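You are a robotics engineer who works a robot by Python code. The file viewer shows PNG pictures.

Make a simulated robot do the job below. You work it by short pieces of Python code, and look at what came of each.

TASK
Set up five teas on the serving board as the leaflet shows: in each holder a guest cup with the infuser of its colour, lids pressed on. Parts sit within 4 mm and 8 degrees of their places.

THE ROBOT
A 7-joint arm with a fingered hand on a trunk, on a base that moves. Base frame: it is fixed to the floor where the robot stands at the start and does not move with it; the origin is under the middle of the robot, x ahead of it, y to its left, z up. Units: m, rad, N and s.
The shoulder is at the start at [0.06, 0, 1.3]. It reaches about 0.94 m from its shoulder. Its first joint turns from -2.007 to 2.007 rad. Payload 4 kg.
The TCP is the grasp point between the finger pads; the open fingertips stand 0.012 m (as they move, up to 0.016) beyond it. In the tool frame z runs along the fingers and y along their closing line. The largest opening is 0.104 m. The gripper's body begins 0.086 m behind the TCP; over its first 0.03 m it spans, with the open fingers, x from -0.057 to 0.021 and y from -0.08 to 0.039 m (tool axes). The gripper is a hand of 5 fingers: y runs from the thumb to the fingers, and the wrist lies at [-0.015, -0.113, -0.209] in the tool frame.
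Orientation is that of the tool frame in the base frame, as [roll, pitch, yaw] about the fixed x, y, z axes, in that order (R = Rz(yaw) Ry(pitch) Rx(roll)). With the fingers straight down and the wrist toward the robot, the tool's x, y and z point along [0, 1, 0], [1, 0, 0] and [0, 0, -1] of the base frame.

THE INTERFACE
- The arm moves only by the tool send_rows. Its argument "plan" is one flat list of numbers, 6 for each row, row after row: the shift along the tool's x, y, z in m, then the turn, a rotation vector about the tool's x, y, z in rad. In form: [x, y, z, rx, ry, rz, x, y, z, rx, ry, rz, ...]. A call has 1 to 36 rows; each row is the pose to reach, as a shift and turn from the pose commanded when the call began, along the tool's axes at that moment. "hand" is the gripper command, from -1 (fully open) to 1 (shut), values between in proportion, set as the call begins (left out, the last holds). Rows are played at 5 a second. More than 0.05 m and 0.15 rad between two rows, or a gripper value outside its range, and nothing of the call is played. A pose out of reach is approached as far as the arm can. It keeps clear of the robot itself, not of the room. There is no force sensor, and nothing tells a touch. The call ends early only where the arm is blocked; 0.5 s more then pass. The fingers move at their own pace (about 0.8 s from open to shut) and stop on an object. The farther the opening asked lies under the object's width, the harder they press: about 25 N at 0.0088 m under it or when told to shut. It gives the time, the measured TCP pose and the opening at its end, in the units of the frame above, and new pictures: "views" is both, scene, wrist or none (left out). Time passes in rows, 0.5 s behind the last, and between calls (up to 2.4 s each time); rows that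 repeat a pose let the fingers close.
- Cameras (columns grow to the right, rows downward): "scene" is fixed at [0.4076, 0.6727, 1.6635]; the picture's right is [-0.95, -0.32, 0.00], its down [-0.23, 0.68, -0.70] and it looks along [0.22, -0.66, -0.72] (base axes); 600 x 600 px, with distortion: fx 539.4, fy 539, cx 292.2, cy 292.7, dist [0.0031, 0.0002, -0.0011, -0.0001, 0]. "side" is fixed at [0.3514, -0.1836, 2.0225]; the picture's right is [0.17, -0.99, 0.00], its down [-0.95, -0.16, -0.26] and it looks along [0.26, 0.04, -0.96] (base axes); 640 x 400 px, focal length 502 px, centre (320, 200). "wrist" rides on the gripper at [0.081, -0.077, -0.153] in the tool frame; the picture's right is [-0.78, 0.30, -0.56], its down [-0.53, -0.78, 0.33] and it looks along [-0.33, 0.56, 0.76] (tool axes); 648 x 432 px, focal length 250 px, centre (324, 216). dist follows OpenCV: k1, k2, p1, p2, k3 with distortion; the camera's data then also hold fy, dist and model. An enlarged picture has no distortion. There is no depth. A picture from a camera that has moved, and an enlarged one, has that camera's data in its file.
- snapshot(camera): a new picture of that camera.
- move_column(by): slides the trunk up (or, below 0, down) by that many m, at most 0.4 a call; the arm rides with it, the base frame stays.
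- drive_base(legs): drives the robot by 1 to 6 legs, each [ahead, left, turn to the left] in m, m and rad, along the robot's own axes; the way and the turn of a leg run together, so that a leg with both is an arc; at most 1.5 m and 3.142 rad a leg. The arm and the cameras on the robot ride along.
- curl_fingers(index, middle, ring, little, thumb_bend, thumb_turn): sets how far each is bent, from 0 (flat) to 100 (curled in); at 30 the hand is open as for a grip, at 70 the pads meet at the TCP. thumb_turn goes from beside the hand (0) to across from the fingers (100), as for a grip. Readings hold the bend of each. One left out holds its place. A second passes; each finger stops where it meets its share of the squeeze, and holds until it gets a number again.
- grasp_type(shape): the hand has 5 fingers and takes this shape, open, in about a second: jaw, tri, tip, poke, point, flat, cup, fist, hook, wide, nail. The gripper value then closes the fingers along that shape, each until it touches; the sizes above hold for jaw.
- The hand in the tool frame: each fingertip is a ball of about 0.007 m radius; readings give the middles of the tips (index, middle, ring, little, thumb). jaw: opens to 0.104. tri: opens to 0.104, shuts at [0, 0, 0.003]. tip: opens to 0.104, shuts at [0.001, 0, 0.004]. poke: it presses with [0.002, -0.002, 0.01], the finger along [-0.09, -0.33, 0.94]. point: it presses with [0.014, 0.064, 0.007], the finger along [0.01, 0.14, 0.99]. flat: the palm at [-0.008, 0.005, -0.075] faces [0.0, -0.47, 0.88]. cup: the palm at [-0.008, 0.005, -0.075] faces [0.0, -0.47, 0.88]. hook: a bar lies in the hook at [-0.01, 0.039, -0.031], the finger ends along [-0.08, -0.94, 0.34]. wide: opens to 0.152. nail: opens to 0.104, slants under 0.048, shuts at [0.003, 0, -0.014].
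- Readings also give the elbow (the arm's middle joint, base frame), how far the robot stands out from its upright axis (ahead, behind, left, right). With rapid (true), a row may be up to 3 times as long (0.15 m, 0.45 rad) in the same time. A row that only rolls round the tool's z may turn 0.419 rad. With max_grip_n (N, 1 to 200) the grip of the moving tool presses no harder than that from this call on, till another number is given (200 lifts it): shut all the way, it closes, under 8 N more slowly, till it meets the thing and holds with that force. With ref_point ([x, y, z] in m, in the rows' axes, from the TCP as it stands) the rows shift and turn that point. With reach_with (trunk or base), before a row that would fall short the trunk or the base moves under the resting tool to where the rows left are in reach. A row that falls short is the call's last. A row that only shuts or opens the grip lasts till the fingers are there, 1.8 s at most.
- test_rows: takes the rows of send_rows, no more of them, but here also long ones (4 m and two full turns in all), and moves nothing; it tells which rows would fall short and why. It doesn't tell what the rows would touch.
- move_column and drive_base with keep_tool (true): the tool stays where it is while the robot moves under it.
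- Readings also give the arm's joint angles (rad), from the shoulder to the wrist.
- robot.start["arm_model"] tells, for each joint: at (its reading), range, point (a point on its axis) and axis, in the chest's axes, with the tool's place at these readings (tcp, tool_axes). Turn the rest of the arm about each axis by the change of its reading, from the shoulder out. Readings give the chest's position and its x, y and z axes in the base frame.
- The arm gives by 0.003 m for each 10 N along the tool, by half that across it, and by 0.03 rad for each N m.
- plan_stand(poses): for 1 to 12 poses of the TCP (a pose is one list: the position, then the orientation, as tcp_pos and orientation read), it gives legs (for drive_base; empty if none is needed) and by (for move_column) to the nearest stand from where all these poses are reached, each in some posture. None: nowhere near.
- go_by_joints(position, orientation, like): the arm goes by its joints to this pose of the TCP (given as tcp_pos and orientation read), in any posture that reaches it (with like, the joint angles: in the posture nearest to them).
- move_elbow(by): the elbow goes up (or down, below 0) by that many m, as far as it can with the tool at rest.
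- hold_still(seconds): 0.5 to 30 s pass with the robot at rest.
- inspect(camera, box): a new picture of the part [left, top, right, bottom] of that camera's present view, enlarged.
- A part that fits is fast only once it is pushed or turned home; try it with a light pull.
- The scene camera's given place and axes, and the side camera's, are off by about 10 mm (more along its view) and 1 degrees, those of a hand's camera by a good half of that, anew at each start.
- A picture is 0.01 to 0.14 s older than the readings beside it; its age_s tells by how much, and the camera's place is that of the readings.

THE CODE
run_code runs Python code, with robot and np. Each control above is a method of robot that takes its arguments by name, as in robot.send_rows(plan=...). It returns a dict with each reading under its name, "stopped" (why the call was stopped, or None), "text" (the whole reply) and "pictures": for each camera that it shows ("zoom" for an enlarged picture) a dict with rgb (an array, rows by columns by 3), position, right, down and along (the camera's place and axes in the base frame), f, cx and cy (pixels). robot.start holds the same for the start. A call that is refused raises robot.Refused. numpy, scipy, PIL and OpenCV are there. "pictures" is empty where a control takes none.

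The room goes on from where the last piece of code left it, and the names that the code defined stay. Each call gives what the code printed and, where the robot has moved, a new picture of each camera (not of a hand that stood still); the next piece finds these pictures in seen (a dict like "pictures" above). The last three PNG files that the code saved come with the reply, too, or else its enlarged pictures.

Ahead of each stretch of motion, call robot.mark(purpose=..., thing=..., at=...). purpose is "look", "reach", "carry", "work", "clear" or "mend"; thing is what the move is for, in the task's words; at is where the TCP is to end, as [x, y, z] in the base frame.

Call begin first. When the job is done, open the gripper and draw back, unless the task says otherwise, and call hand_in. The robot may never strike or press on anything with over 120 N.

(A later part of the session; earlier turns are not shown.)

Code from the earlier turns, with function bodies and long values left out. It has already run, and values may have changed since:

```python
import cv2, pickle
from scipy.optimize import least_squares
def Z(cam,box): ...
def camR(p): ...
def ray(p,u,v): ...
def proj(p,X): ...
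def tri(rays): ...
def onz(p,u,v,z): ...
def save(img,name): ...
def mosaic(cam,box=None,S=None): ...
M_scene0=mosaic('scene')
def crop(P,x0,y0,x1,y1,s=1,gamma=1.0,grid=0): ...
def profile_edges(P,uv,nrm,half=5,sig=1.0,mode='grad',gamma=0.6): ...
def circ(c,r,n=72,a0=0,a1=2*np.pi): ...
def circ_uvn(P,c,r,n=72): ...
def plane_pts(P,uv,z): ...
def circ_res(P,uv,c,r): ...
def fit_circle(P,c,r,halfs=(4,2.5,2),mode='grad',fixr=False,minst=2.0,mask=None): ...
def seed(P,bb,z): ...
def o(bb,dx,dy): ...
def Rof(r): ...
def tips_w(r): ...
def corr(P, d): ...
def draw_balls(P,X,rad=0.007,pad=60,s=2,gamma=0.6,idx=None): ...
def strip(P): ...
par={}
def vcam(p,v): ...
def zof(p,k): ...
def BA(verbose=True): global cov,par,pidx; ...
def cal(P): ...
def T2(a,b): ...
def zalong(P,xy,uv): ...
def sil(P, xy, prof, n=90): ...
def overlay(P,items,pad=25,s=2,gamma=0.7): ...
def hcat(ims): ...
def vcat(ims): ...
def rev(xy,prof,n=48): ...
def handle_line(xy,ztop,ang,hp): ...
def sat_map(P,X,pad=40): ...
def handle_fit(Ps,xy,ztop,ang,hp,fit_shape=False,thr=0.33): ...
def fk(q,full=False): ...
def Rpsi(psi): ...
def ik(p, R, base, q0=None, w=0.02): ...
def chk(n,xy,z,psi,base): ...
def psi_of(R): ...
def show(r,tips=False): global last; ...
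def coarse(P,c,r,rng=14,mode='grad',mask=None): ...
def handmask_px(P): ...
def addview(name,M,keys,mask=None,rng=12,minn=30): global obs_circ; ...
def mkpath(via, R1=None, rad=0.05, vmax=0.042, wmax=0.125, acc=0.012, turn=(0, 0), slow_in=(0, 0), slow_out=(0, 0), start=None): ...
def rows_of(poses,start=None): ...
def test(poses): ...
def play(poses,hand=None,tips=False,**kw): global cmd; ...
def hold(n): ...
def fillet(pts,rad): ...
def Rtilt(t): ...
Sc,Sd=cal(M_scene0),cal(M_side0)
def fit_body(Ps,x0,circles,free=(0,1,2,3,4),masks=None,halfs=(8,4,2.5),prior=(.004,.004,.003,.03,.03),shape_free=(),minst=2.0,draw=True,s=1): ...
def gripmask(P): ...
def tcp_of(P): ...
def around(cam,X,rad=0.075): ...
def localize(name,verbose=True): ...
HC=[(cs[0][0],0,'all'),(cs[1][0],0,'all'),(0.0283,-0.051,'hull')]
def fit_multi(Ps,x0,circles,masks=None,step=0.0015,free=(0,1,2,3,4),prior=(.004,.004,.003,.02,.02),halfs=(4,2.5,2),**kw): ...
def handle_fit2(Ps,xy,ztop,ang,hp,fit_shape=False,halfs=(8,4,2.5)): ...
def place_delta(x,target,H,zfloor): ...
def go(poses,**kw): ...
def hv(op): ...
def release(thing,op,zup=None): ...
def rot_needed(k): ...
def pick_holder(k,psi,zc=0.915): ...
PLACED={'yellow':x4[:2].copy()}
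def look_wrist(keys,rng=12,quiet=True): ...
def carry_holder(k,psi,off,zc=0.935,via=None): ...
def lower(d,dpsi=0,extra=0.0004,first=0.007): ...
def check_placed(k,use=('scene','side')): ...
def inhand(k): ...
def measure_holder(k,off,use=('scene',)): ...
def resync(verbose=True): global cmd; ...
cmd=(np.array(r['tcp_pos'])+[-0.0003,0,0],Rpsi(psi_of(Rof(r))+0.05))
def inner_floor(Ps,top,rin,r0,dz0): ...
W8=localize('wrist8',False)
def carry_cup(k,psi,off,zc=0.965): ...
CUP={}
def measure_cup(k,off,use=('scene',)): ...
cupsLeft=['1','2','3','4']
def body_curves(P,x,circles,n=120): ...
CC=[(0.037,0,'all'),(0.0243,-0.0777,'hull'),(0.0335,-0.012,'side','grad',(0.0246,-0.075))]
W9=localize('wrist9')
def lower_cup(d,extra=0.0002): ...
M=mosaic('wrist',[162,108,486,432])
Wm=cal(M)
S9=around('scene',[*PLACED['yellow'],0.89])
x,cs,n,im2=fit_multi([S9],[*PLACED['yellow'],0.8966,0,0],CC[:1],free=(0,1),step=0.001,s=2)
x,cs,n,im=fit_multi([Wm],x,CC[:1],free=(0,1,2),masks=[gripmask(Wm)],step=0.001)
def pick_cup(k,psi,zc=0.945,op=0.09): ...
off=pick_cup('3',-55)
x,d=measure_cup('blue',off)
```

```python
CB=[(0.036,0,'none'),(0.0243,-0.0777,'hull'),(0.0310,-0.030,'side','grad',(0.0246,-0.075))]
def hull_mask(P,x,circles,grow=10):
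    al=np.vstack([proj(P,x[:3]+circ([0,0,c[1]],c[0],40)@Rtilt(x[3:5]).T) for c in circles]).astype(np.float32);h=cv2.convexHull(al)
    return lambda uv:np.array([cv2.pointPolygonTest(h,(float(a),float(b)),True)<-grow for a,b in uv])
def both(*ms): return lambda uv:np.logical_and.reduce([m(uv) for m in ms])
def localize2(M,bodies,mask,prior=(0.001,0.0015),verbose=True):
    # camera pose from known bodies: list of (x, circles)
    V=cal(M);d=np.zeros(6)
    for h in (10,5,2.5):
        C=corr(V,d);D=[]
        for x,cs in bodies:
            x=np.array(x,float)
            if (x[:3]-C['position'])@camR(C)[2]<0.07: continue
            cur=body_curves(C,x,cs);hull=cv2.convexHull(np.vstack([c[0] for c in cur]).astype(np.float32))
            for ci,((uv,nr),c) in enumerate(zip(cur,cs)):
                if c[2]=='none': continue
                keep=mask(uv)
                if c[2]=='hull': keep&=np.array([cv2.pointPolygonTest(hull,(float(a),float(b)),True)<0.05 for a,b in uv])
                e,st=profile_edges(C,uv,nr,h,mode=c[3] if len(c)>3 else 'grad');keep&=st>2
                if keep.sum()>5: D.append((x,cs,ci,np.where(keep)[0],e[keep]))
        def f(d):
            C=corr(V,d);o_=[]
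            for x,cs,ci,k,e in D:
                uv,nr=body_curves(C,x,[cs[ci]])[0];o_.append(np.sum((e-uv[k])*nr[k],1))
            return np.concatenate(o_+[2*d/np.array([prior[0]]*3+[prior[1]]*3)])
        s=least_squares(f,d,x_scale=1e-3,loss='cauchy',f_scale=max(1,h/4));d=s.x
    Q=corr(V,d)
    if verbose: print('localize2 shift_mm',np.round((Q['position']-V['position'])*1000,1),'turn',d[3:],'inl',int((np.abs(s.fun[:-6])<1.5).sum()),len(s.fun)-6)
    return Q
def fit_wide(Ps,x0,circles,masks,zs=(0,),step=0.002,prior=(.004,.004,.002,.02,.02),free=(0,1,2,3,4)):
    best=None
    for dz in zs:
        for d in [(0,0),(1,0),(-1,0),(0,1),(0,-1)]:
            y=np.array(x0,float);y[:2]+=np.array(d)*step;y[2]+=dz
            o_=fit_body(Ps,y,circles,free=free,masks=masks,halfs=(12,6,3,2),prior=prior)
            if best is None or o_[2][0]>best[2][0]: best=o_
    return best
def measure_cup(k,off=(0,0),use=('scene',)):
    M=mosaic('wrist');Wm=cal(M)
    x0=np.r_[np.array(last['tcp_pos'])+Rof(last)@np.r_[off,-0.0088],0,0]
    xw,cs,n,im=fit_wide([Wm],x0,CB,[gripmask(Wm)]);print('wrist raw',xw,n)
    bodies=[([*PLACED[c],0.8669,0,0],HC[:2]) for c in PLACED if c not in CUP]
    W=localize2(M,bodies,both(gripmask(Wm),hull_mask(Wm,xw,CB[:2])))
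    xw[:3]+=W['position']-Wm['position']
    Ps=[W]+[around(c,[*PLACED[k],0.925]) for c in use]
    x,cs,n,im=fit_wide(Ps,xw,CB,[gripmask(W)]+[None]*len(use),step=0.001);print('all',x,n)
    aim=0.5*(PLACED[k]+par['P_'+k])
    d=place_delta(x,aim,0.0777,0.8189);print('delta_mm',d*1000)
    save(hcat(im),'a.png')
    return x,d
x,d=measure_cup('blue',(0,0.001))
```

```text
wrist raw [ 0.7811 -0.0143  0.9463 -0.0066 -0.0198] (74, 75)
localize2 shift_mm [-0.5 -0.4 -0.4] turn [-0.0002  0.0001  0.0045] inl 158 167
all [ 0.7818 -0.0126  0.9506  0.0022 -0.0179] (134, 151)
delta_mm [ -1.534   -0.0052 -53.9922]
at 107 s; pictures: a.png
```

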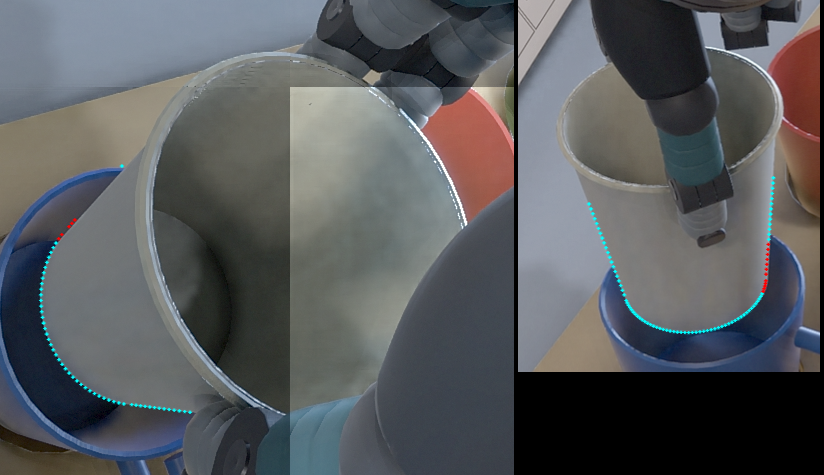

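```python
def check_cup(k,use=('scene','side'),quiet=False):
    Ps=[around(c,[*PLACED[k],0.89]) for c in use]
    x0=CUP.get(k,PLACED[k])
    x,cs,n,im=fit_multi(Ps,[*x0,0.8966,0,0],[(0.037,0,'all','fall')],free=(0,1,2) if len(Ps)>1 else (0,1),step=0.001,s=1.5)
    print(k,'cup',x[:3],n,'to holder',np.round((x[:2]-PLACED[k])*1000,1),'to pocket',np.round((x[:2]-par['P_'+k])*1000,1))
    CUP[k]=x[:2].copy();par['U_'+k]=x[:2].copy();return hcat(im)
lower_cup(d)
release('guest cup',0.09)
off=pick_cup('4',-55)
save(hcat([check_cup('blue'),check_cup('yellow')]),'c.png')
carry_cup('purple',-55,(0,0.001))
x,d=measure_cup('purple',(0,0.001))
```

```text
t 108.7 tcp [ 0.7776 -0.0102  0.8898] psi -54.88 tilt [0.04 0.14] open 0.061 stopped None err_mm [ 0.7 -0.2  1. ]
   q [-0.63, 1.272, 0.269, 0.937, 2.169, -1.241, -0.986] base [0.1848, -0.3495, -0.007] chest [0.1869, -0.3442, 1.1978]
t 109.8 tcp [ 0.7781 -0.0104  0.8896] psi -54.88 tilt [0.04 0.14] open 0.0916 stopped None err_mm [ 1.2 -0.4  0.8]
   q [-0.63, 1.274, 0.269, 0.935, 2.169, -1.241, -0.988] base [0.1848, -0.3495, -0.007] chest [0.1869, -0.3442, 1.1978]
t 114.2 tcp [ 0.674  -0.5258  0.8747] psi -54.82 tilt [-0.17  0.14] open 0.0916 stopped None err_mm [ 0.7 -3.1  0.7]
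   q [0.199, 0.878, -0.065, 1.997, 1.002, -0.428, -0.328] base [0.1848, -0.3495, -0.007] chest [0.1877, -0.3467, 1.198]
t 116.1 tcp [ 0.6741 -0.5258  0.8747] psi -54.88 tilt [0.07 0.09] open 0.0609 stopped None err_mm [ 0.8 -3.1  0.7]
   q [0.199, 0.878, -0.065, 1.997, 1.002, -0.429, -0.326] base [0.1848, -0.3495, -0.007] chest [0.1876, -0.3466, 1.198]
   bend [46.0, 47.0, 99.0, 100.0, 46.0, 100.0] tips [[0.008, 0.0379, 0.0038], [-0.0085, 0.0372, 0.0034], [-0.0244, -0.0059, -0.0611], [-0.036, -0.0068, -0.0668], [0.0007, -0.038, 0.0035]]
[ 0.6767 -0.5244  0.8843  0.0086 -0.0051] (62, 78) [ 0.003   0.0003 -0.0096]
blue cup [ 0.7788 -0.0113  0.8965] (213, 226) to holder [-1.3  0.9] to pocket [-1.4 -0.3]
yellow cup [ 0.6712 -0.0597  0.8966] (214, 223) to holder [ 1.4 -0.2] to pocket [ 0.  -1.2]
t 120.1 tcp [ 0.6577 -0.1756  0.9428] psi -54.88 tilt [-0.02  0.03] open 0.0604 stopped None err_mm [ 1.3  0.8 -0.2]
   q [-0.527, 0.761, 0.157, 1.85, 2.082, -0.901, -0.705] base [0.1848, -0.3495, -0.007] chest [0.1854, -0.3452, 1.1993]
   bend [47.0, 47.0, 97.0, 97.0, 46.0, 99.0] tips [[0.0095, 0.0373, 0.0044], [-0.0093, 0.0358, 0.0045], [-0.0249, -0.0063, -0.0577], [-0.0356, -0.0073, -0.0637], [0.0013, -0.0392, 0.0027]]
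wrist raw [ 0.6603 -0.1782  0.9479 -0.019  -0.0377] (76, 76)
localize2 shift_mm [-0.8 -1.6 -0.1] turn [ 0.0002 -0.0019 -0.0001] inl 524 545
all [ 0.6599 -0.1792  0.9505 -0.0185 -0.0491] (168, 169)
delta_mm [ -3.9096  -1.0178 -54.0513]
at 120 s; pictures: scene, wrist, side, b.png, c.png, a.png
```

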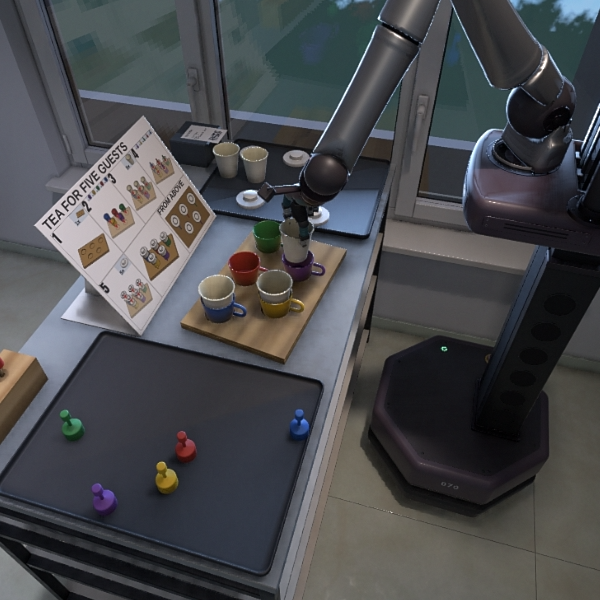

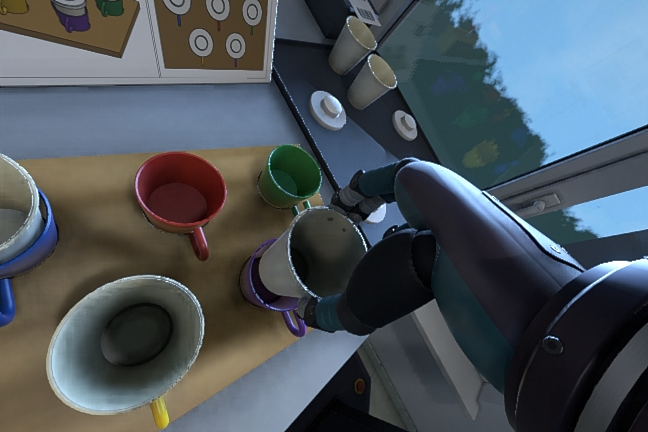

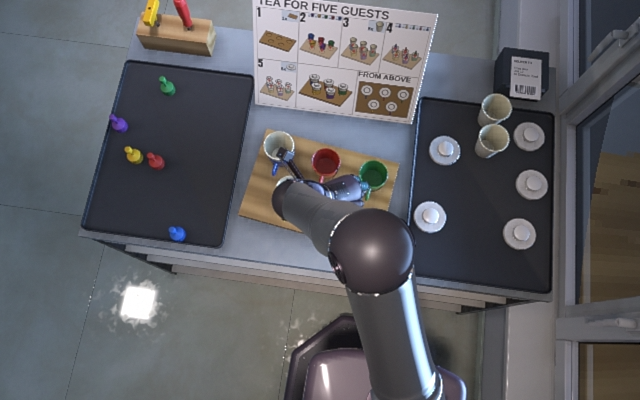

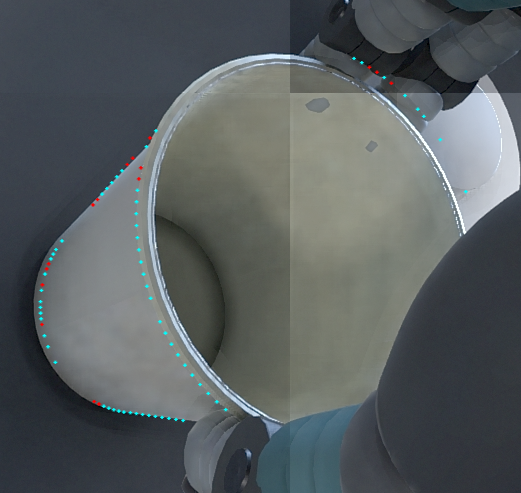

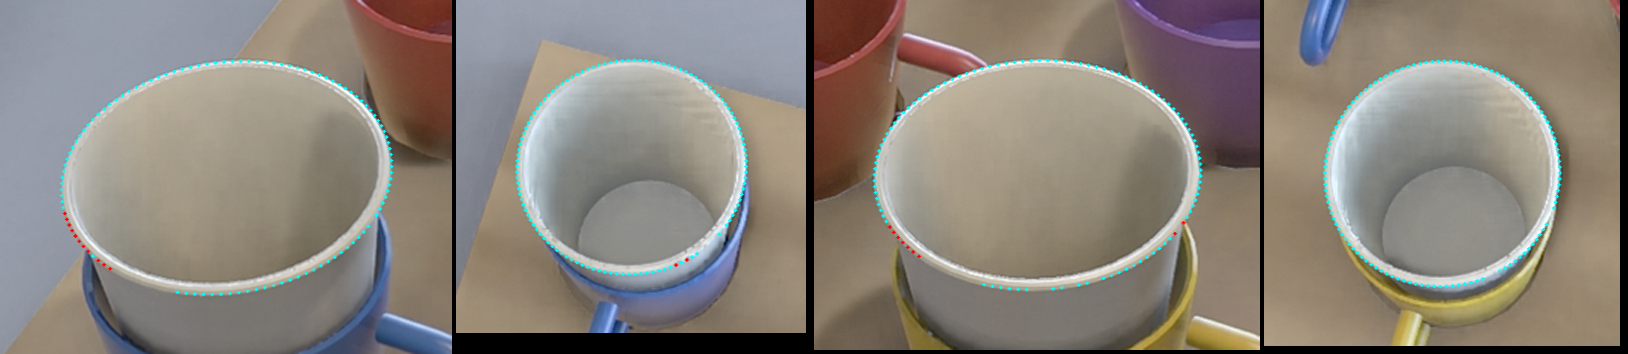

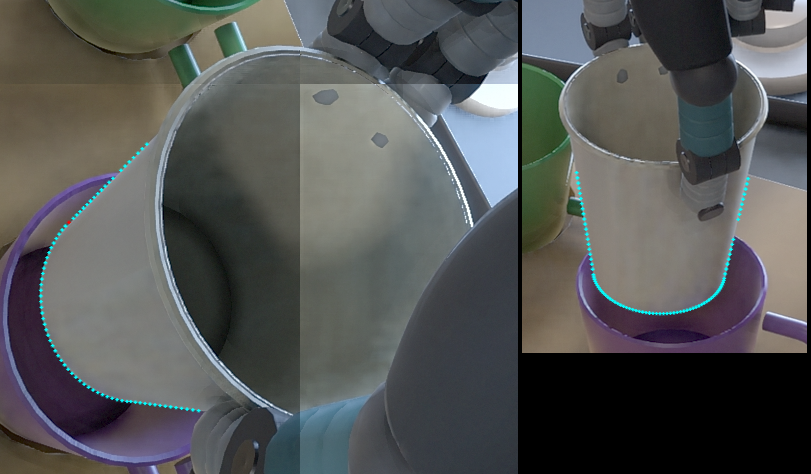

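```python
def aligned_pose(x,H,target,gain=1.0):
    # commanded pose that puts the held body upright with its bottom centre at target
    Rc=Rtilt(np.array(x[3:5])*gain).T;bot=x[:3]+Rtilt(x[3:5])@np.array([0,0,-H])
    return np.array(target)+Rc@(cmd[0]-bot),Rc@cmd[1]
def lower_cup(k,x):
    aim=0.5*(PLACED[k]+par['P_'+k]);lean=np.hypot(*x[3:5])
    p1,R1=aligned_pose(x,0.0777,[*aim,0.8187],gain=1.0 if lean>0.015 else 0);p=cmd[0];print('move_mm',(p1-p)*1000)
    return play(mkpath([[p1[0],p1[1],p[2]-0.022],p1],R1,rad=0.01,vmax=0.018,acc=0.008,slow_out=(0.012,0.007),turn=(0,0.025)))
def pick_cup(k,psi,zc=0.945,adj=(0,0)):
    xy=par['C_'+k]+adj;p=cmd[0]
    robot.mark(purpose='reach',thing='guest cup',at=[*map(float,xy),0.874])
    pp=mkpath([[p[0],p[1],zc],[*xy,zc],[*xy,0.874]],psi,rad=[(0.03,0.05),(0.05,0.035)],turn=(0.03,0.035),slow_out=(0.025,0.014))
    go(pp);play(hold(1),hand=hv(0.059),max_grip_n=3.5,tips=True)
    cupsLeft.remove(k)
    M=mosaic('wrist',[162,108,486,432]);Wm=cal(M);t=np.array(last['fingertips']);yc=(t[0,1]+t[1,1])/4+t[4,1]/2
    x0=np.r_[np.array(last['tcp_pos'])+Rof(last)@[0,yc+0.001,-0.0085],0,0]
    x,cs,n,im2=fit_wide([Wm],x0,CB,[gripmask(Wm)],free=(0,1,3,4));o_=Rof(last).T@(x[:3]-last['tcp_pos']);print(x,n,o_)
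    save(im2[0],'b.png')
    assert 0.057<last['opening']<0.0665
    return o_[:2]
lower_cup('purple',x)
release('guest cup',0.09)
resync()
off=pick_cup('2',-60)
save(check_cup('purple'),'c.png')
carry_cup('red',-60,off)
x,d=measure_cup('red',off)
```

```text
move_mm [ -2.9731   1.4711 -54.2058]
t 121.8 tcp [ 0.6536 -0.1756  0.8886] psi -54.93 tilt [-1.22 -2.65] open 0.0604 stopped None err_mm [ 0.2 -0.6 -0.2]
   q [-0.565, 0.918, 0.136, 1.789, 2.033, -0.902, -0.628] base [0.1848, -0.3495, -0.007] chest [0.1855, -0.345, 1.1993]
t 122.9 tcp [ 0.6536 -0.1755  0.8887] psi -54.81 tilt [-1.23 -2.73] open 0.0923 stopped None err_mm [ 0.2 -0.5 -0.1]
   q [-0.565, 0.918, 0.136, 1.789, 2.033, -0.902, -0.628] base [0.1848, -0.3495, -0.007] chest [0.1854, -0.345, 1.1993]
resync mm [ 0.29 -0.53  0.21] deg [ 0.072 -0.     0.055] rms [0.9  1.48 1.02 0.9  0.82 0.83]
t 127.2 tcp [ 0.8865 -0.5312  0.8739] psi -60.03 tilt [ 0.07 -0.  ] open 0.0924 stopped None err_mm [-0.8 -1.9 -0.1]
   q [0.188, 1.196, 0.059, 1.145, 2.082, -0.618, -1.44] base [0.1848, -0.3495, -0.007] chest [0.1875, -0.3459, 1.1988]
t 128.8 tcp [ 0.8856 -0.5303  0.8741] psi -60.03 tilt [-0.03 -0.06] open 0.0626 stopped None err_mm [-1.7 -1.   0.1]
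   q [0.187, 1.196, 0.059, 1.147, 2.082, -0.62, -1.438] base [0.1848, -0.3495, -0.007] chest [0.1875, -0.3459, 1.1988]
   bend [46.0, 48.0, 98.0, 99.0, 45.0, 99.0] tips [[0.0083, 0.0377, 0.0035], [-0.0089, 0.0359, 0.0037], [-0.0242, -0.0066, -0.0598], [-0.0366, -0.0071, -0.0658], [0.0005, -0.0404, 0.0037]]
[ 0.8889 -0.5286  0.8826  0.0152  0.0035] (72, 72) [ 0.0037  0.0002 -0.0085]
purple cup [ 0.6561 -0.1762  0.8965] (222, 224) to holder [-0.9  1.1] to pocket [-1.1  1.3]
t 133.3 tcp [ 0.7625 -0.1312  0.9441] psi -60.03 tilt [-0.03 -0.06] open 0.0606 stopped None err_mm [-0.6 -0.1  1.1]
   q [-0.483, 0.981, 0.19, 1.367, 2.201, -1.098, -0.925] base [0.1848, -0.3495, -0.007] chest [0.1872, -0.3441, 1.1981]
   bend [47.0, 49.0, 97.0, 98.0, 46.0, 99.0] tips [[0.009, 0.0371, 0.0049], [-0.0089, 0.0347, 0.0045], [-0.025, -0.0069, -0.0596], [-0.0372, -0.008, -0.0643], [-0.0005, -0.0394, 0.0027]]
wrist raw [ 0.7653 -0.1334  0.9495  0.0106 -0.0083] (74, 74)
localize2 shift_mm [1.  0.1 0.1] turn [ 0.0001 -0.0002  0.0001] inl 119 122
all [ 0.7667 -0.1327  0.952   0.0116 -0.0132] (165, 170)
delta_mm [  0.2436   2.2496 -55.4472]
at 133 s; pictures: scene, wrist, side, b.png, c.png, a.png
```

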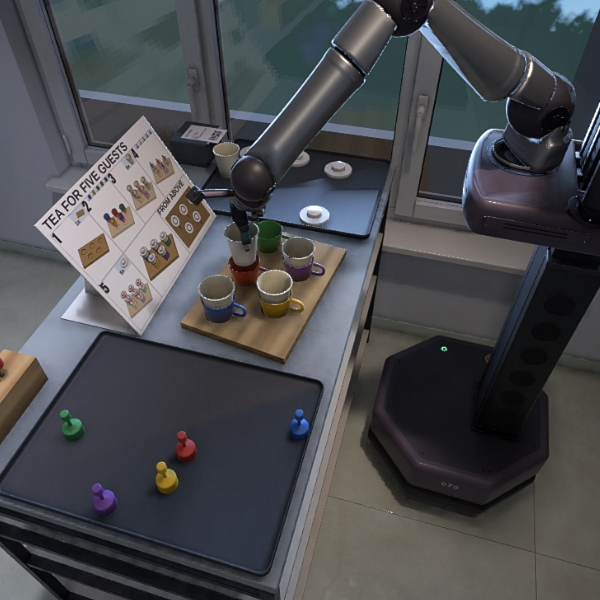

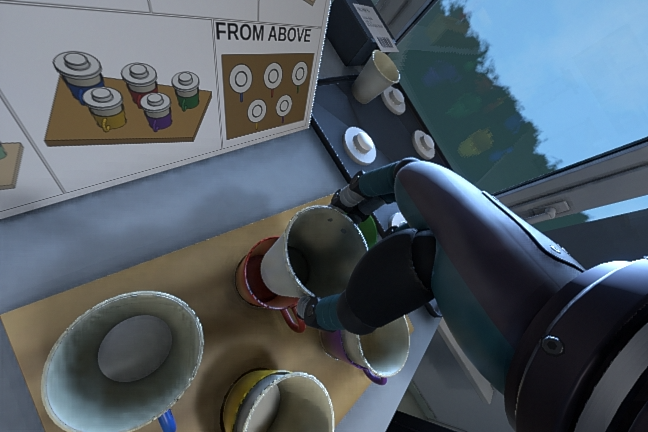

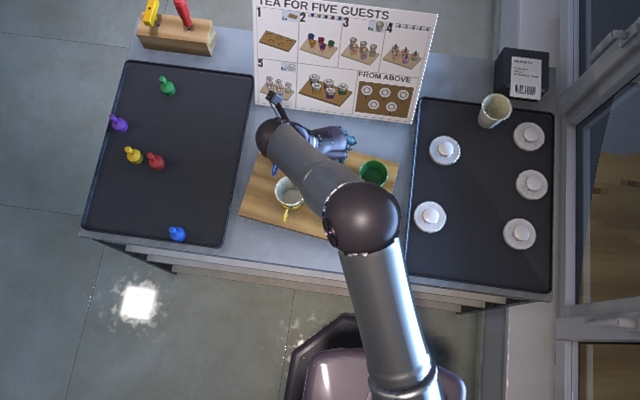

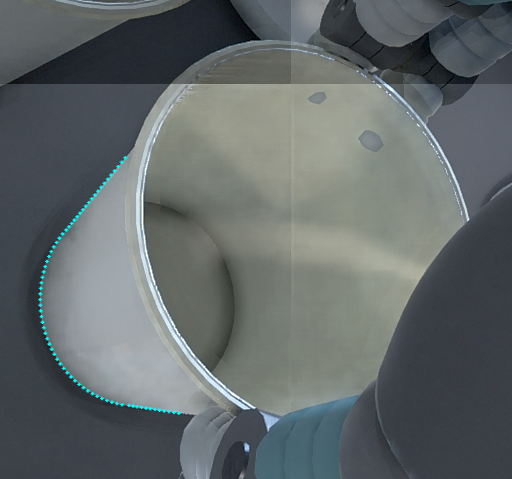

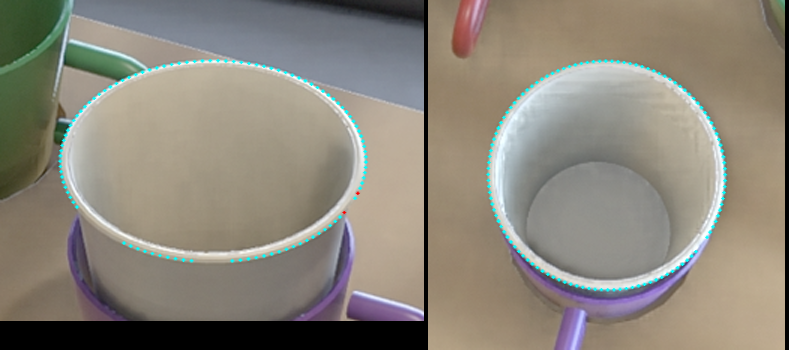

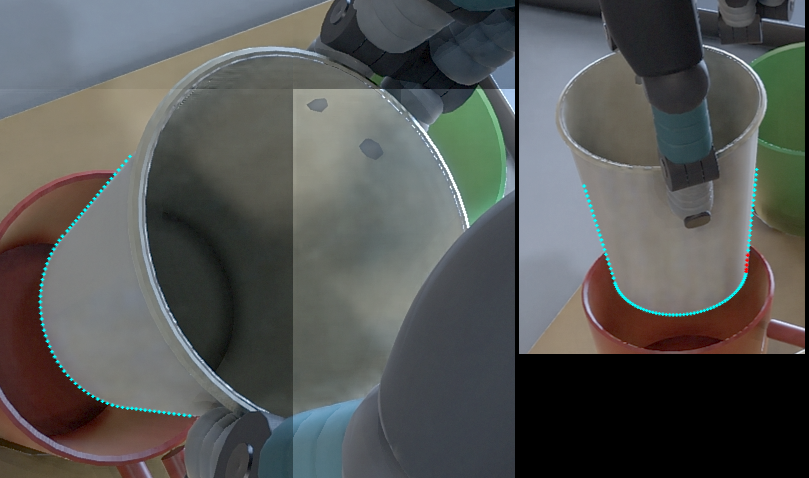

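```python
lower_cup('red',x)
release('guest cup',0.09)
resync()
off=pick_cup('1',15,adj=(0.0005,0.001))
save(check_cup('red'),'c.png')
carry_cup('green',15,off)
x,d=measure_cup('green',off)
```

```text
move_mm [ -0.3253   2.8976 -55.6976]
t 135.0 tcp [ 0.7632 -0.129   0.8866] psi -60.15 tilt [ 0.53 -0.92] open 0.0606 stopped None err_mm [ 0.4 -0.8 -0.7]
   q [-0.51, 1.105, 0.171, 1.323, 2.15, -1.056, -0.84] base [0.1848, -0.3495, -0.007] chest [0.1873, -0.344, 1.1981]
t 136.0 tcp [ 0.7631 -0.129   0.8865] psi -60.04 tilt [ 0.65 -0.79] open 0.0934 stopped None err_mm [ 0.3 -0.8 -0.8]
   q [-0.51, 1.105, 0.171, 1.323, 2.15, -1.056, -0.841] base [0.1848, -0.3495, -0.007] chest [0.1873, -0.344, 1.1981]
resync mm [-0.03 -0.26 -0.09] deg [-0.017  0.008 -0.026] rms [0.91 1.38 0.95 0.87 0.76 0.79]
would fall short: row 14, 15, 16, 17, 18, 19 (row 14: joint 7 at its end (1 is at the shoulder); short by 0.032 m and 0.07 rad; another posture of the arm reaches the last pose; with reach_with the robot looks for a place from which the rows are in reach)
fingertips at the last pose, as now bent (base frame): [[1.02, -0.507, 0.87], [1.025, -0.524, 0.87], [0.971, -0.555, 0.93], [0.973, -0.567, 0.937], [0.919, -0.543, 0.871]]
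Traceback (most recent call last):
  File "code54", line 5, in <module>
    off=pick_cup('1',15,adj=(0.0005,0.001))
  File "code53", line 14, in pick_cup
    go(pp);play(hold(1),hand=hv(0.059),max_grip_n=3.5,tips=True)
    ~~^^^^
  File "code34", line 5, in go
    print(t['text']);raise RuntimeError('not in reach')
                     ^^^^^^^^^^^^^^^^^^^^^^^^^^^^^^^^^^
RuntimeError: not in reach
at 136 s; pictures: scene, wrist, side
```

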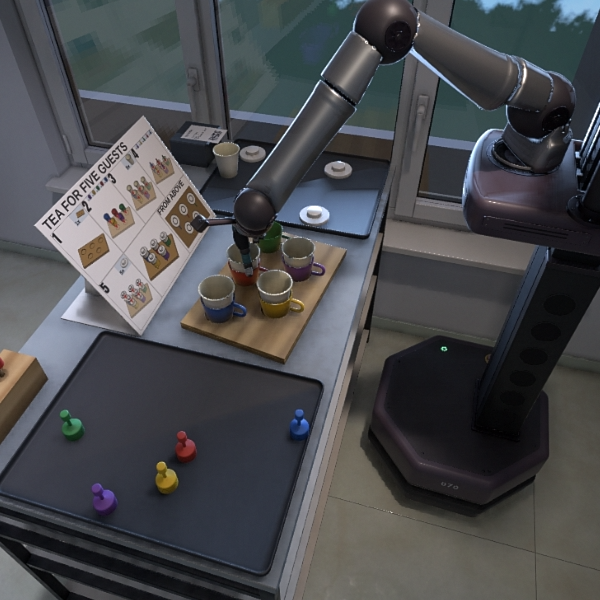

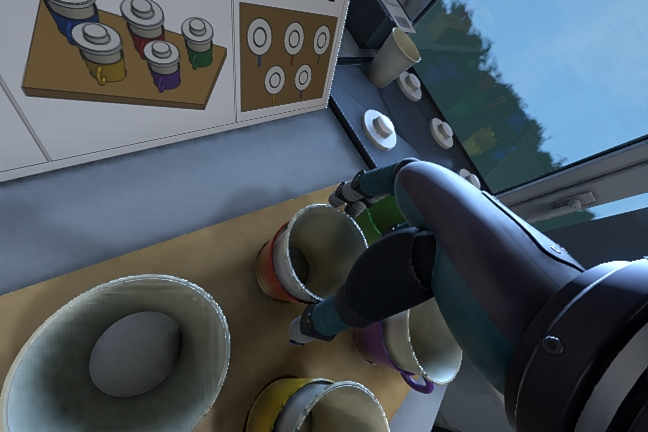

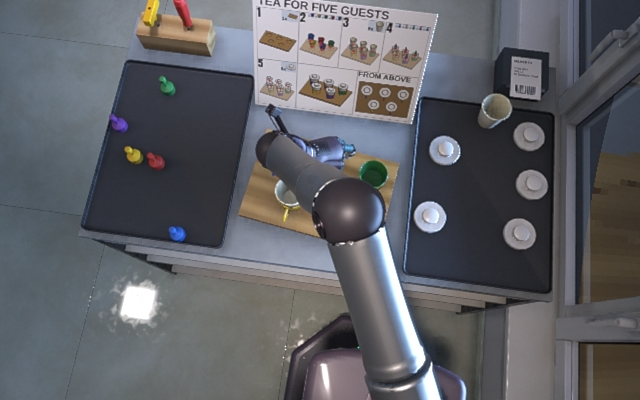

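```python
xy=par['C_1']+[0.0005,0.001];p=cmd[0]
for psi in (15,5):
  for via,te in (([],0.25),([],0.35),([[0.76,-0.3,0.945]],0.25),([[0.72,-0.3,0.945]],0.25),([[0.72,-0.35,0.945]],0.25),([[0.68,-0.35,0.945]],0.3)):
    pp=mkpath([[p[0],p[1],0.945]]+via+[[*xy,0.945],[*xy,0.874]],psi,rad=[(0.03,0.05)]+[0.1]*len(via)+[(0.05,0.035)],turn=(0.03,te),slow_out=(0.025,0.014))
    t=robot.test_rows(plan=rows_of(pp));print(psi,via,te,len(pp),t['text'].split('\n')[0][:150])
```

```text
15 [] 0.25 23 would fall short: row 17, 18, 19, 20, 21, 22, 23 (row 17: joint 7 at its end (1 is at the shoulder); short by 0.04 m and 0.0 rad; another posture of t
15 [] 0.35 25 every row is in reach
15 [[0.76, -0.3, 0.945]] 0.25 23 every row is in reach
15 [[0.72, -0.3, 0.945]] 0.25 23 every row is in reach
15 [[0.72, -0.35, 0.945]] 0.25 23 every row is in reach
15 [[0.68, -0.35, 0.945]] 0.3 24 every row is in reach
5 [] 0.25 22 would fall short: row 17, 18, 19, 20, 21, 22 (row 17: joint 7 at its end (1 is at the shoulder); short by 0.007 m and 0.0 rad; another posture of the 
5 [] 0.35 24 would fall short: row 19, 20, 21, 22, 23, 24 (row 19: joint 7 at its end (1 is at the shoulder); short by 0.004 m and 0.0 rad; another posture of the 
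5 [[0.76, -0.3, 0.945]] 0.25 22 every row is in reach
5 [[0.72, -0.3, 0.945]] 0.25 22 every row is in reach
5 [[0.72, -0.35, 0.945]] 0.25 22 every row is in reach
5 [[0.68, -0.35, 0.945]] 0.3 23 every row is in reach
at 136 s; pictures: scene, wrist, side
```

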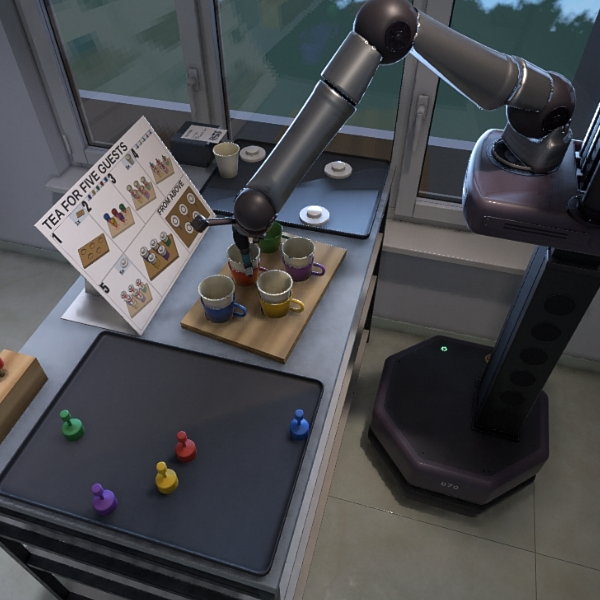

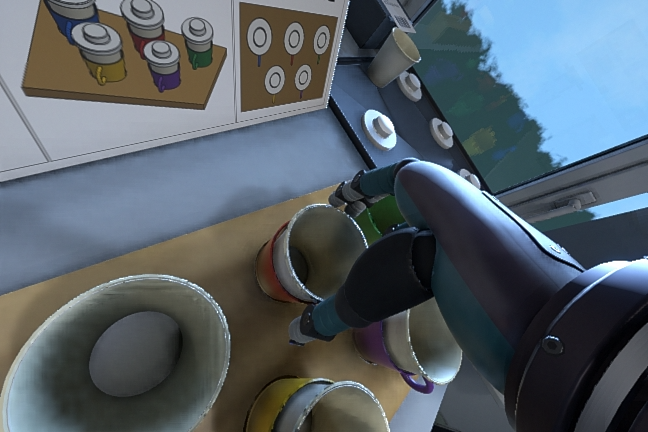

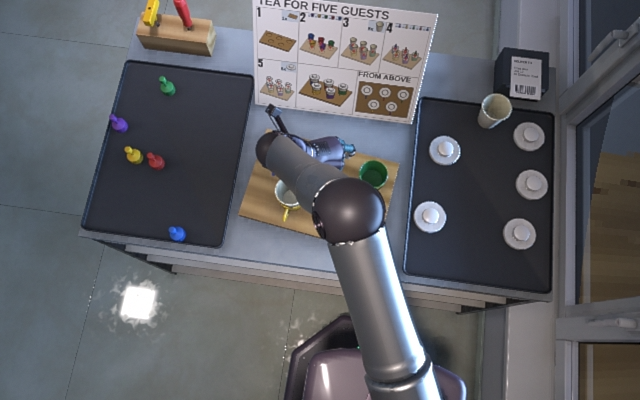

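```python
def pick_cup(k,psi,zc=0.945,adj=(0,0),via=[],te=0.035):
    xy=par['C_'+k]+adj;p=cmd[0]
    robot.mark(purpose='reach',thing='guest cup',at=[*map(float,xy),0.874])
    pp=mkpath([[p[0],p[1],zc]]+via+[[*xy,zc],[*xy,0.874]],psi,rad=[(0.03,0.05)]+[0.1]*len(via)+[(0.05,0.035)],turn=(0.03,te),slow_out=(0.025,0.014))
    go(pp);play(hold(1),hand=hv(0.059),max_grip_n=3.5,tips=True)
    cupsLeft.remove(k)
    M=mosaic('wrist',[162,108,486,432]);Wm=cal(M);t=np.array(last['fingertips']);yc=(t[0,1]+t[1,1])/4+t[4,1]/2
    x0=np.r_[np.array(last['tcp_pos'])+Rof(last)@[0,yc+0.001,-0.0085],0,0]
    x,cs,n,im2=fit_wide([Wm],x0,CB,[gripmask(Wm)],free=(0,1,3,4));o_=Rof(last).T@(x[:3]-last['tcp_pos']);print(x,n,o_)
    save(im2[0],'b.png')
    assert 0.057<last['opening']<0.0665
    return o_[:2]
off=pick_cup('1',15,zc=0.95,adj=(0.0005,0.001),via=[[0.75,-0.3,0.95]],te=0.26)
save(check_cup('red'),'c.png')
carry_cup('green',15,off)
x,d=measure_cup('green',off)
```

```text
t 141.7 tcp [ 0.9715 -0.5301  0.8746] psi 14.97 tilt [-0.21  0.  ] open 0.0935 stopped None err_mm [-0.3 -1.2  0.6]
   q [0.386, 1.443, 0.136, 0.6, 0.433, 0.621, -0.965] base [0.1848, -0.3495, -0.007] chest [0.1871, -0.348, 1.1993]
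t 143.1 tcp [ 0.9715 -0.53    0.8744] psi 14.97 tilt [-0.21  0.  ] open 0.0629 stopped None err_mm [-0.3 -1.1  0.4]
   q [0.384, 1.443, 0.136, 0.6, 0.433, 0.621, -0.963] base [0.1848, -0.3495, -0.007] chest [0.1871, -0.348, 1.1993]
   bend [46.0, 47.0, 98.0, 99.0, 45.0, 99.0] tips [[0.0083, 0.0374, 0.0048], [-0.0084, 0.037, 0.0037], [-0.0248, -0.0058, -0.06], [-0.0373, -0.0071, -0.0665], [0.0, -0.0401, 0.003]]
[ 0.9724 -0.5297  0.8829  0.0065 -0.0211] (74, 74) [ 0.      0.0009 -0.0085]
red cup [ 0.7658 -0.1281  0.8964] (216, 226) to holder [-0.6  1.3] to pocket [-0.4  1.9]
t 147.2 tcp [ 0.7524 -0.2495  0.9422] psi 14.97 tilt [-0.29 -0.14] open 0.0606 stopped None err_mm [-0.1  0.2 -0.8]
   q [0.122, 0.764, 0.321, 1.901, 0.569, -0.159, -0.82] base [0.1848, -0.3495, -0.007] chest [0.1869, -0.3457, 1.1996]
   bend [47.0, 48.0, 97.0, 98.0, 46.0, 99.0] tips [[0.0084, 0.0372, 0.0032], [-0.0092, 0.0355, 0.005], [-0.0252, -0.0071, -0.0576], [-0.0365, -0.0076, -0.0641], [0.0001, -0.0386, 0.0031]]
wrist raw [ 0.7553 -0.2514  0.9479  0.0032 -0.0027] (72, 72)
localize2 shift_mm [-1.2 -0.3 -1. ] turn [-0.0001 -0.0001  0.    ] inl 122 124
all [ 0.7535 -0.2514  0.9502  0.0093 -0.0076] (130, 135)
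delta_mm [ -0.1323   1.7786 -53.5563]
at 147 s; pictures: scene, wrist, side, b.png, c.png, a.png
```

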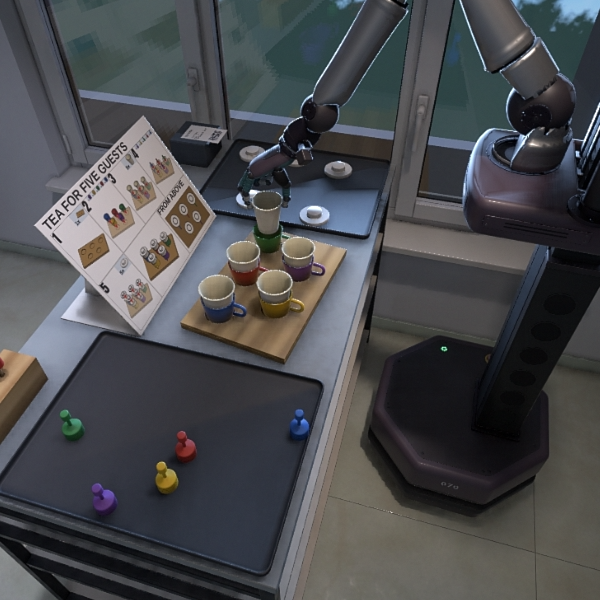

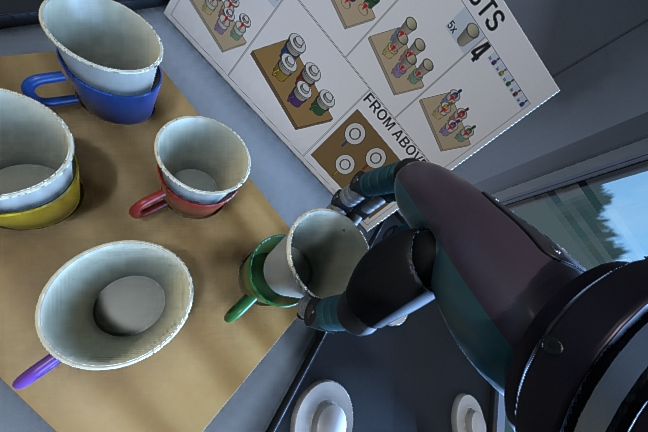

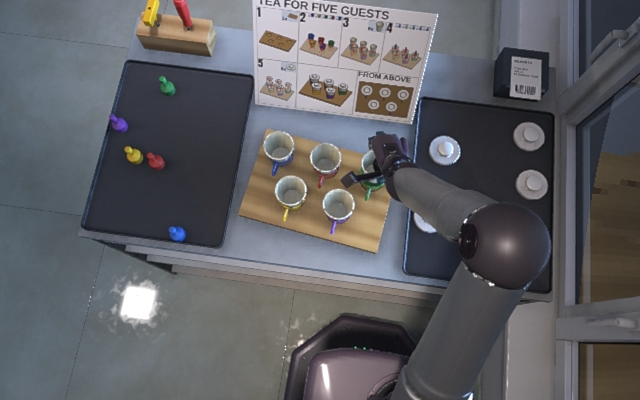

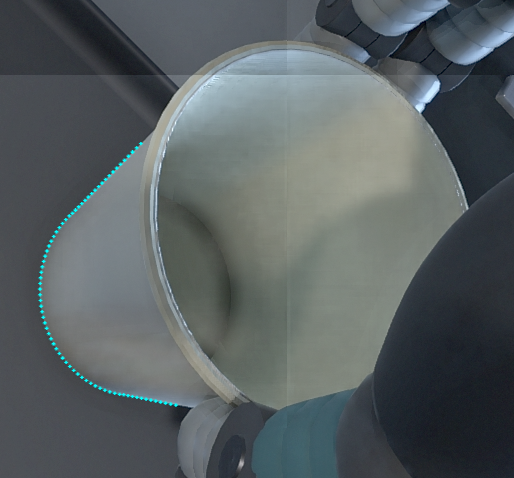

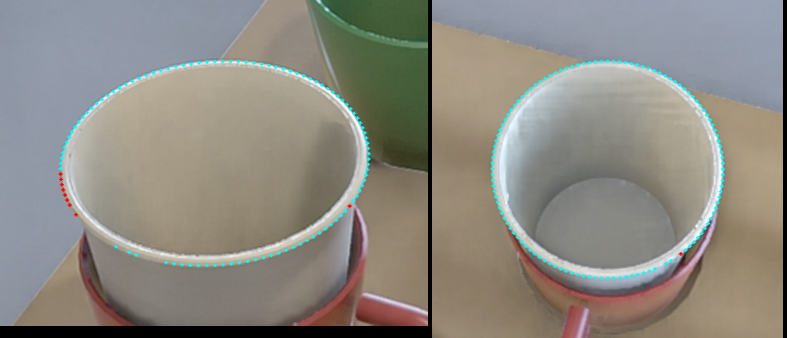

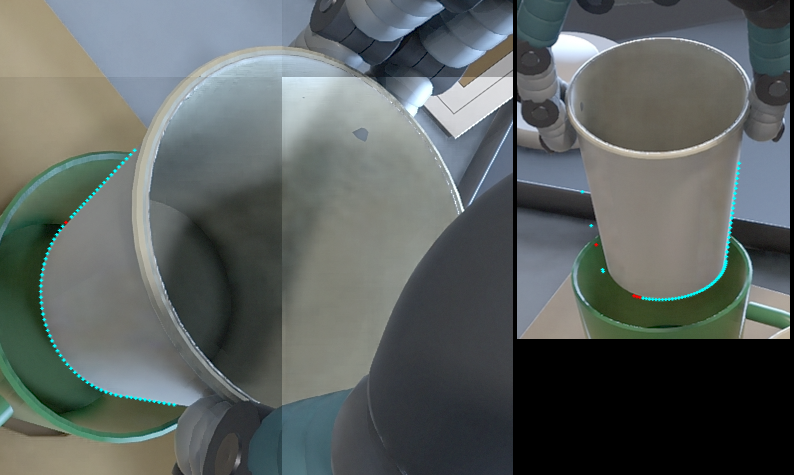

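```python
G1=cal(mosaic('scene',[215,130,311,226]));G1w=cal(mosaic('wrist',[162,108,486,432]));G1r=dict(last)
lower_cup('green',x)
release('guest cup',0.09)
resync()
save(crop(G1,60,150,576,560,s=2.4,gamma=.6,grid=50),'a.png')
save(crop(G1w,450,150,1000,950,s=1.3,gamma=.6,grid=50),'b.png')
```

```text
move_mm [  0.048    1.6305 -53.7563]
t 148.7 tcp [ 0.753 -0.249  0.889] psi 14.85 tilt [-0.3  -0.14] open 0.0606 stopped None err_mm [ 0.4 -0.9 -0.2]
   q [0.195, 0.934, 0.412, 1.866, 0.522, -0.288, -0.866] base [0.1848, -0.3495, -0.007] chest [0.1871, -0.3459, 1.1991]
t 149.9 tcp [ 0.7529 -0.2489  0.8892] psi 14.97 tilt [-0.29 -0.14] open 0.0925 stopped None err_mm [ 0.3 -0.8 -0. ]
   q [0.195, 0.934, 0.414, 1.866, 0.522, -0.288, -0.866] base [0.1848, -0.3495, -0.007] chest [0.187, -0.3458, 1.1991]
resync mm [ 0.01 -0.18 -0.03] deg [-0.021  0.032 -0.018] rms [0.82 1.29 0.87 0.88 1.12 0.78]
at 150 s; pictures: scene, wrist, side, a.png, b.png
```

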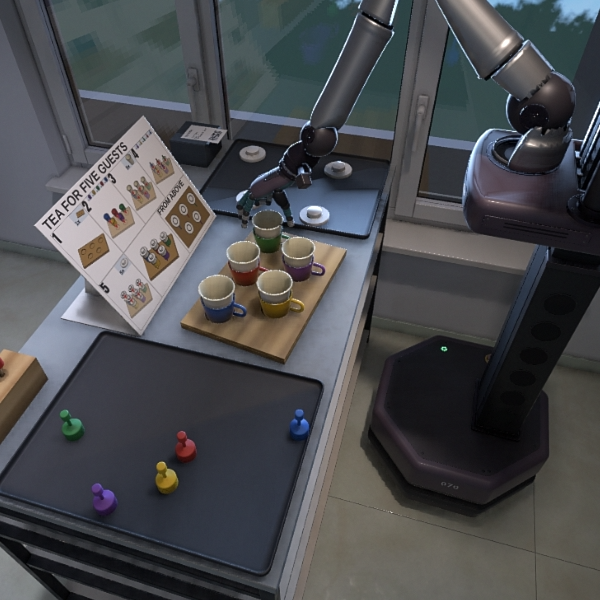

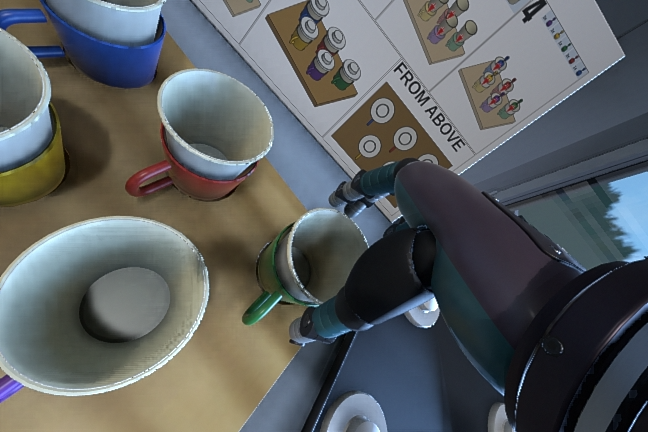

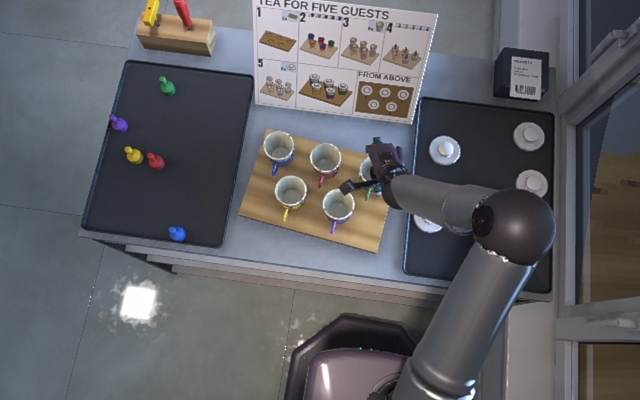

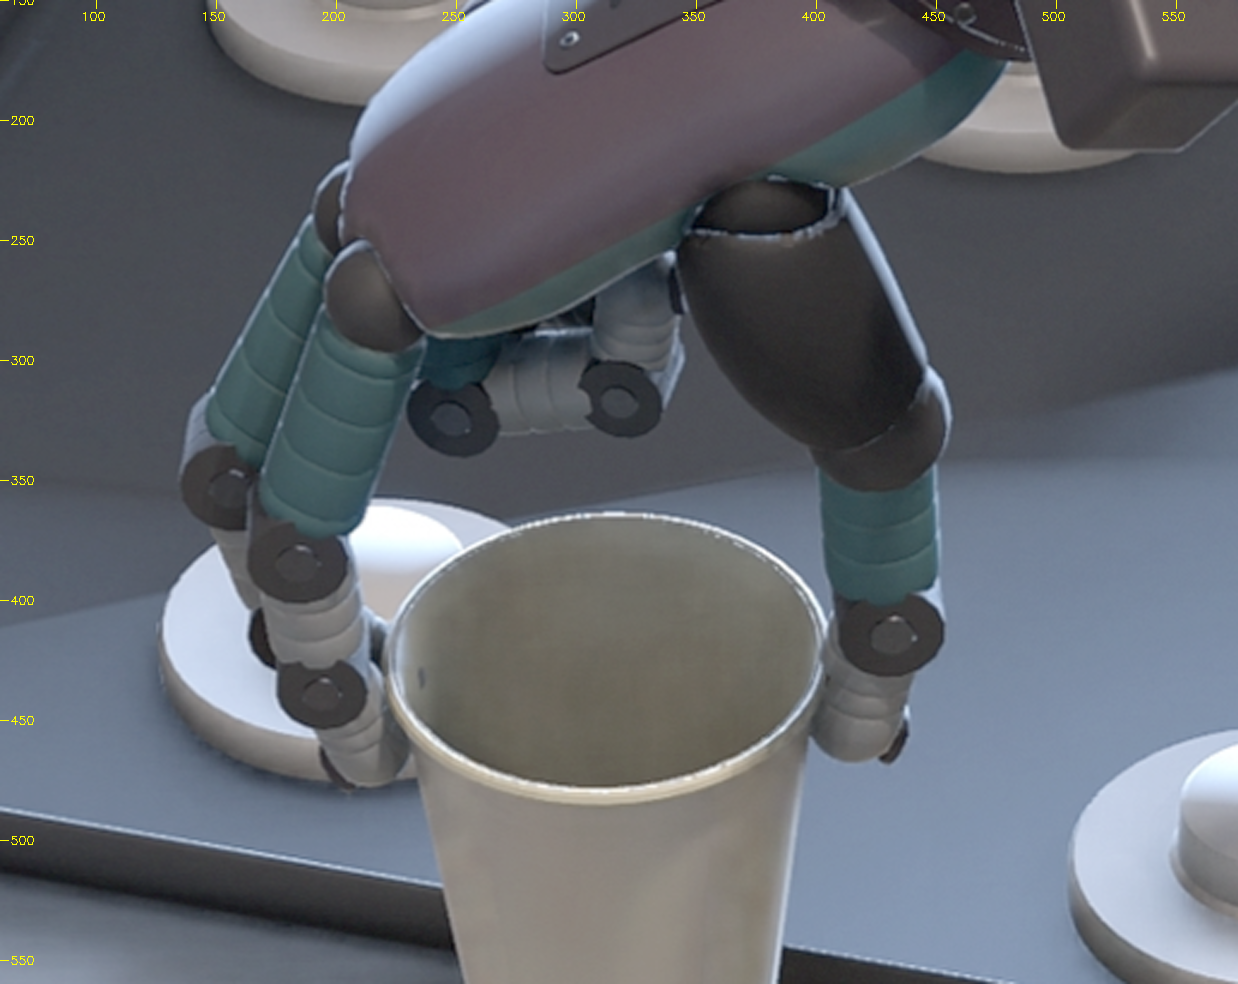

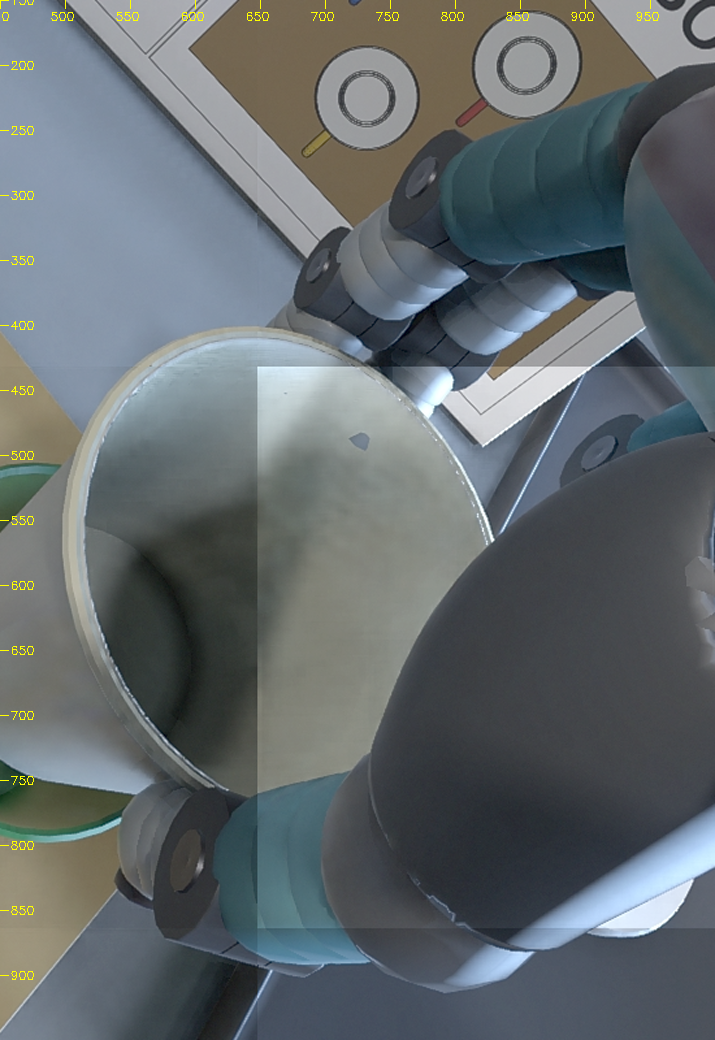

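```python
def tool_plane(P,r,uv,xp):
    o_,d_=ray(P,*uv);R=Rof(r);o_=R.T@(o_-r['tcp_pos']);d_=R.T@d_;return o_+d_*(xp-o_[0])/d_[0]
def tool_tri(r,*pairs):
    X,e=tri([ray(P,*uv) for P,uv in pairs]);return Rof(r).T@(X-r['tcp_pos']),np.round(e[0]*1000,1)
f=lambda x,y:(60+x/2.4,150+y/2.4);g=lambda x,y:(450+x/1.3,150+y/1.3)
print('iPIP',tool_tri(G1r,(G1,f(299,563)),(G1w,g(422,178))))
print('iDIP',tool_tri(G1r,(G1,f(324,693)),(G1w,g(319,265))))
print('tIP',tool_tri(G1r,(G1,f(895,635)),(G1w,g(186,860))))
print('rPIP',tool_tri(G1r,(G1,f(452,417)),(G1w,g(600,453))))
for n_,uv,xp in (('iMCP',f(375,293),0.010),('mMCP',f(358,208),-0.009),('mPIP',f(230,488),-0.001),('mDIP',f(290,635),-0.001),('tMCP',f(885,425),0),('tbase',f(770,215),0),('rDIP',f(618,400),-0.017),('itip',f(370,747),0.0084),('ttip',f(857,718),0)):
    print(n_,tool_plane(G1,G1r,uv,xp))
print(G1r['fingertips'])
# open state at the start
f=lambda x,y:(2750+x,100+y)
Sc=cal(M_scene0)
for n_,uv,xp in (('iPIP',f(237,600),0.016),('iDIP',f(190,663),0.015),('mPIP',f(178,548),-0.001),('mDIP',f(150,630),-0.002),('tIP',f(545,686),0.009),('tMCP',f(540,575),0),('iMCP',f(325,465),0.01)):
    print('open',n_,tool_plane(Sc,robot.start,uv,xp))
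```

```text
iPIP (array([ 0.0177,  0.0427, -0.0388]), np.float64(0.6))
iDIP (array([ 0.0161,  0.041 , -0.0136]), np.float64(0.7))
tIP (array([ 0.0083, -0.0462, -0.0199]), np.float64(0.8))
rPIP (array([-0.0226,  0.023 , -0.0377]), np.float64(0.5))
iMCP [ 0.01    0.0287 -0.0811]
mMCP [-0.009   0.0329 -0.0833]
mPIP [-0.001   0.0549 -0.0385]
mDIP [-0.001   0.0478 -0.0113]
tMCP [ 0.     -0.0457 -0.0521]
tbase [ 0.     -0.0295 -0.0887]
rDIP [-0.017  -0.0037 -0.0444]
itip [0.0084 0.0354 0.0029]
ttip [ 0.     -0.0401  0.0024]
[[0.0084, 0.0372, 0.0032], [-0.0092, 0.0355, 0.005], [-0.0252, -0.0071, -0.0576], [-0.0365, -0.0076, -0.0641], [0.0001, -0.0386, 0.0031]]
open iPIP [ 0.016   0.0435 -0.0377]
open iDIP [ 0.015   0.0521 -0.0142]
open mPIP [-0.001   0.0638 -0.0439]
open mDIP [-0.002   0.0657 -0.0149]
open tIP [ 0.009  -0.0541 -0.0194]
open tMCP [ 0.     -0.043  -0.0505]
open iMCP [ 0.01    0.0288 -0.081 ]
at 150 s; pictures: none, as the robot has not moved
```

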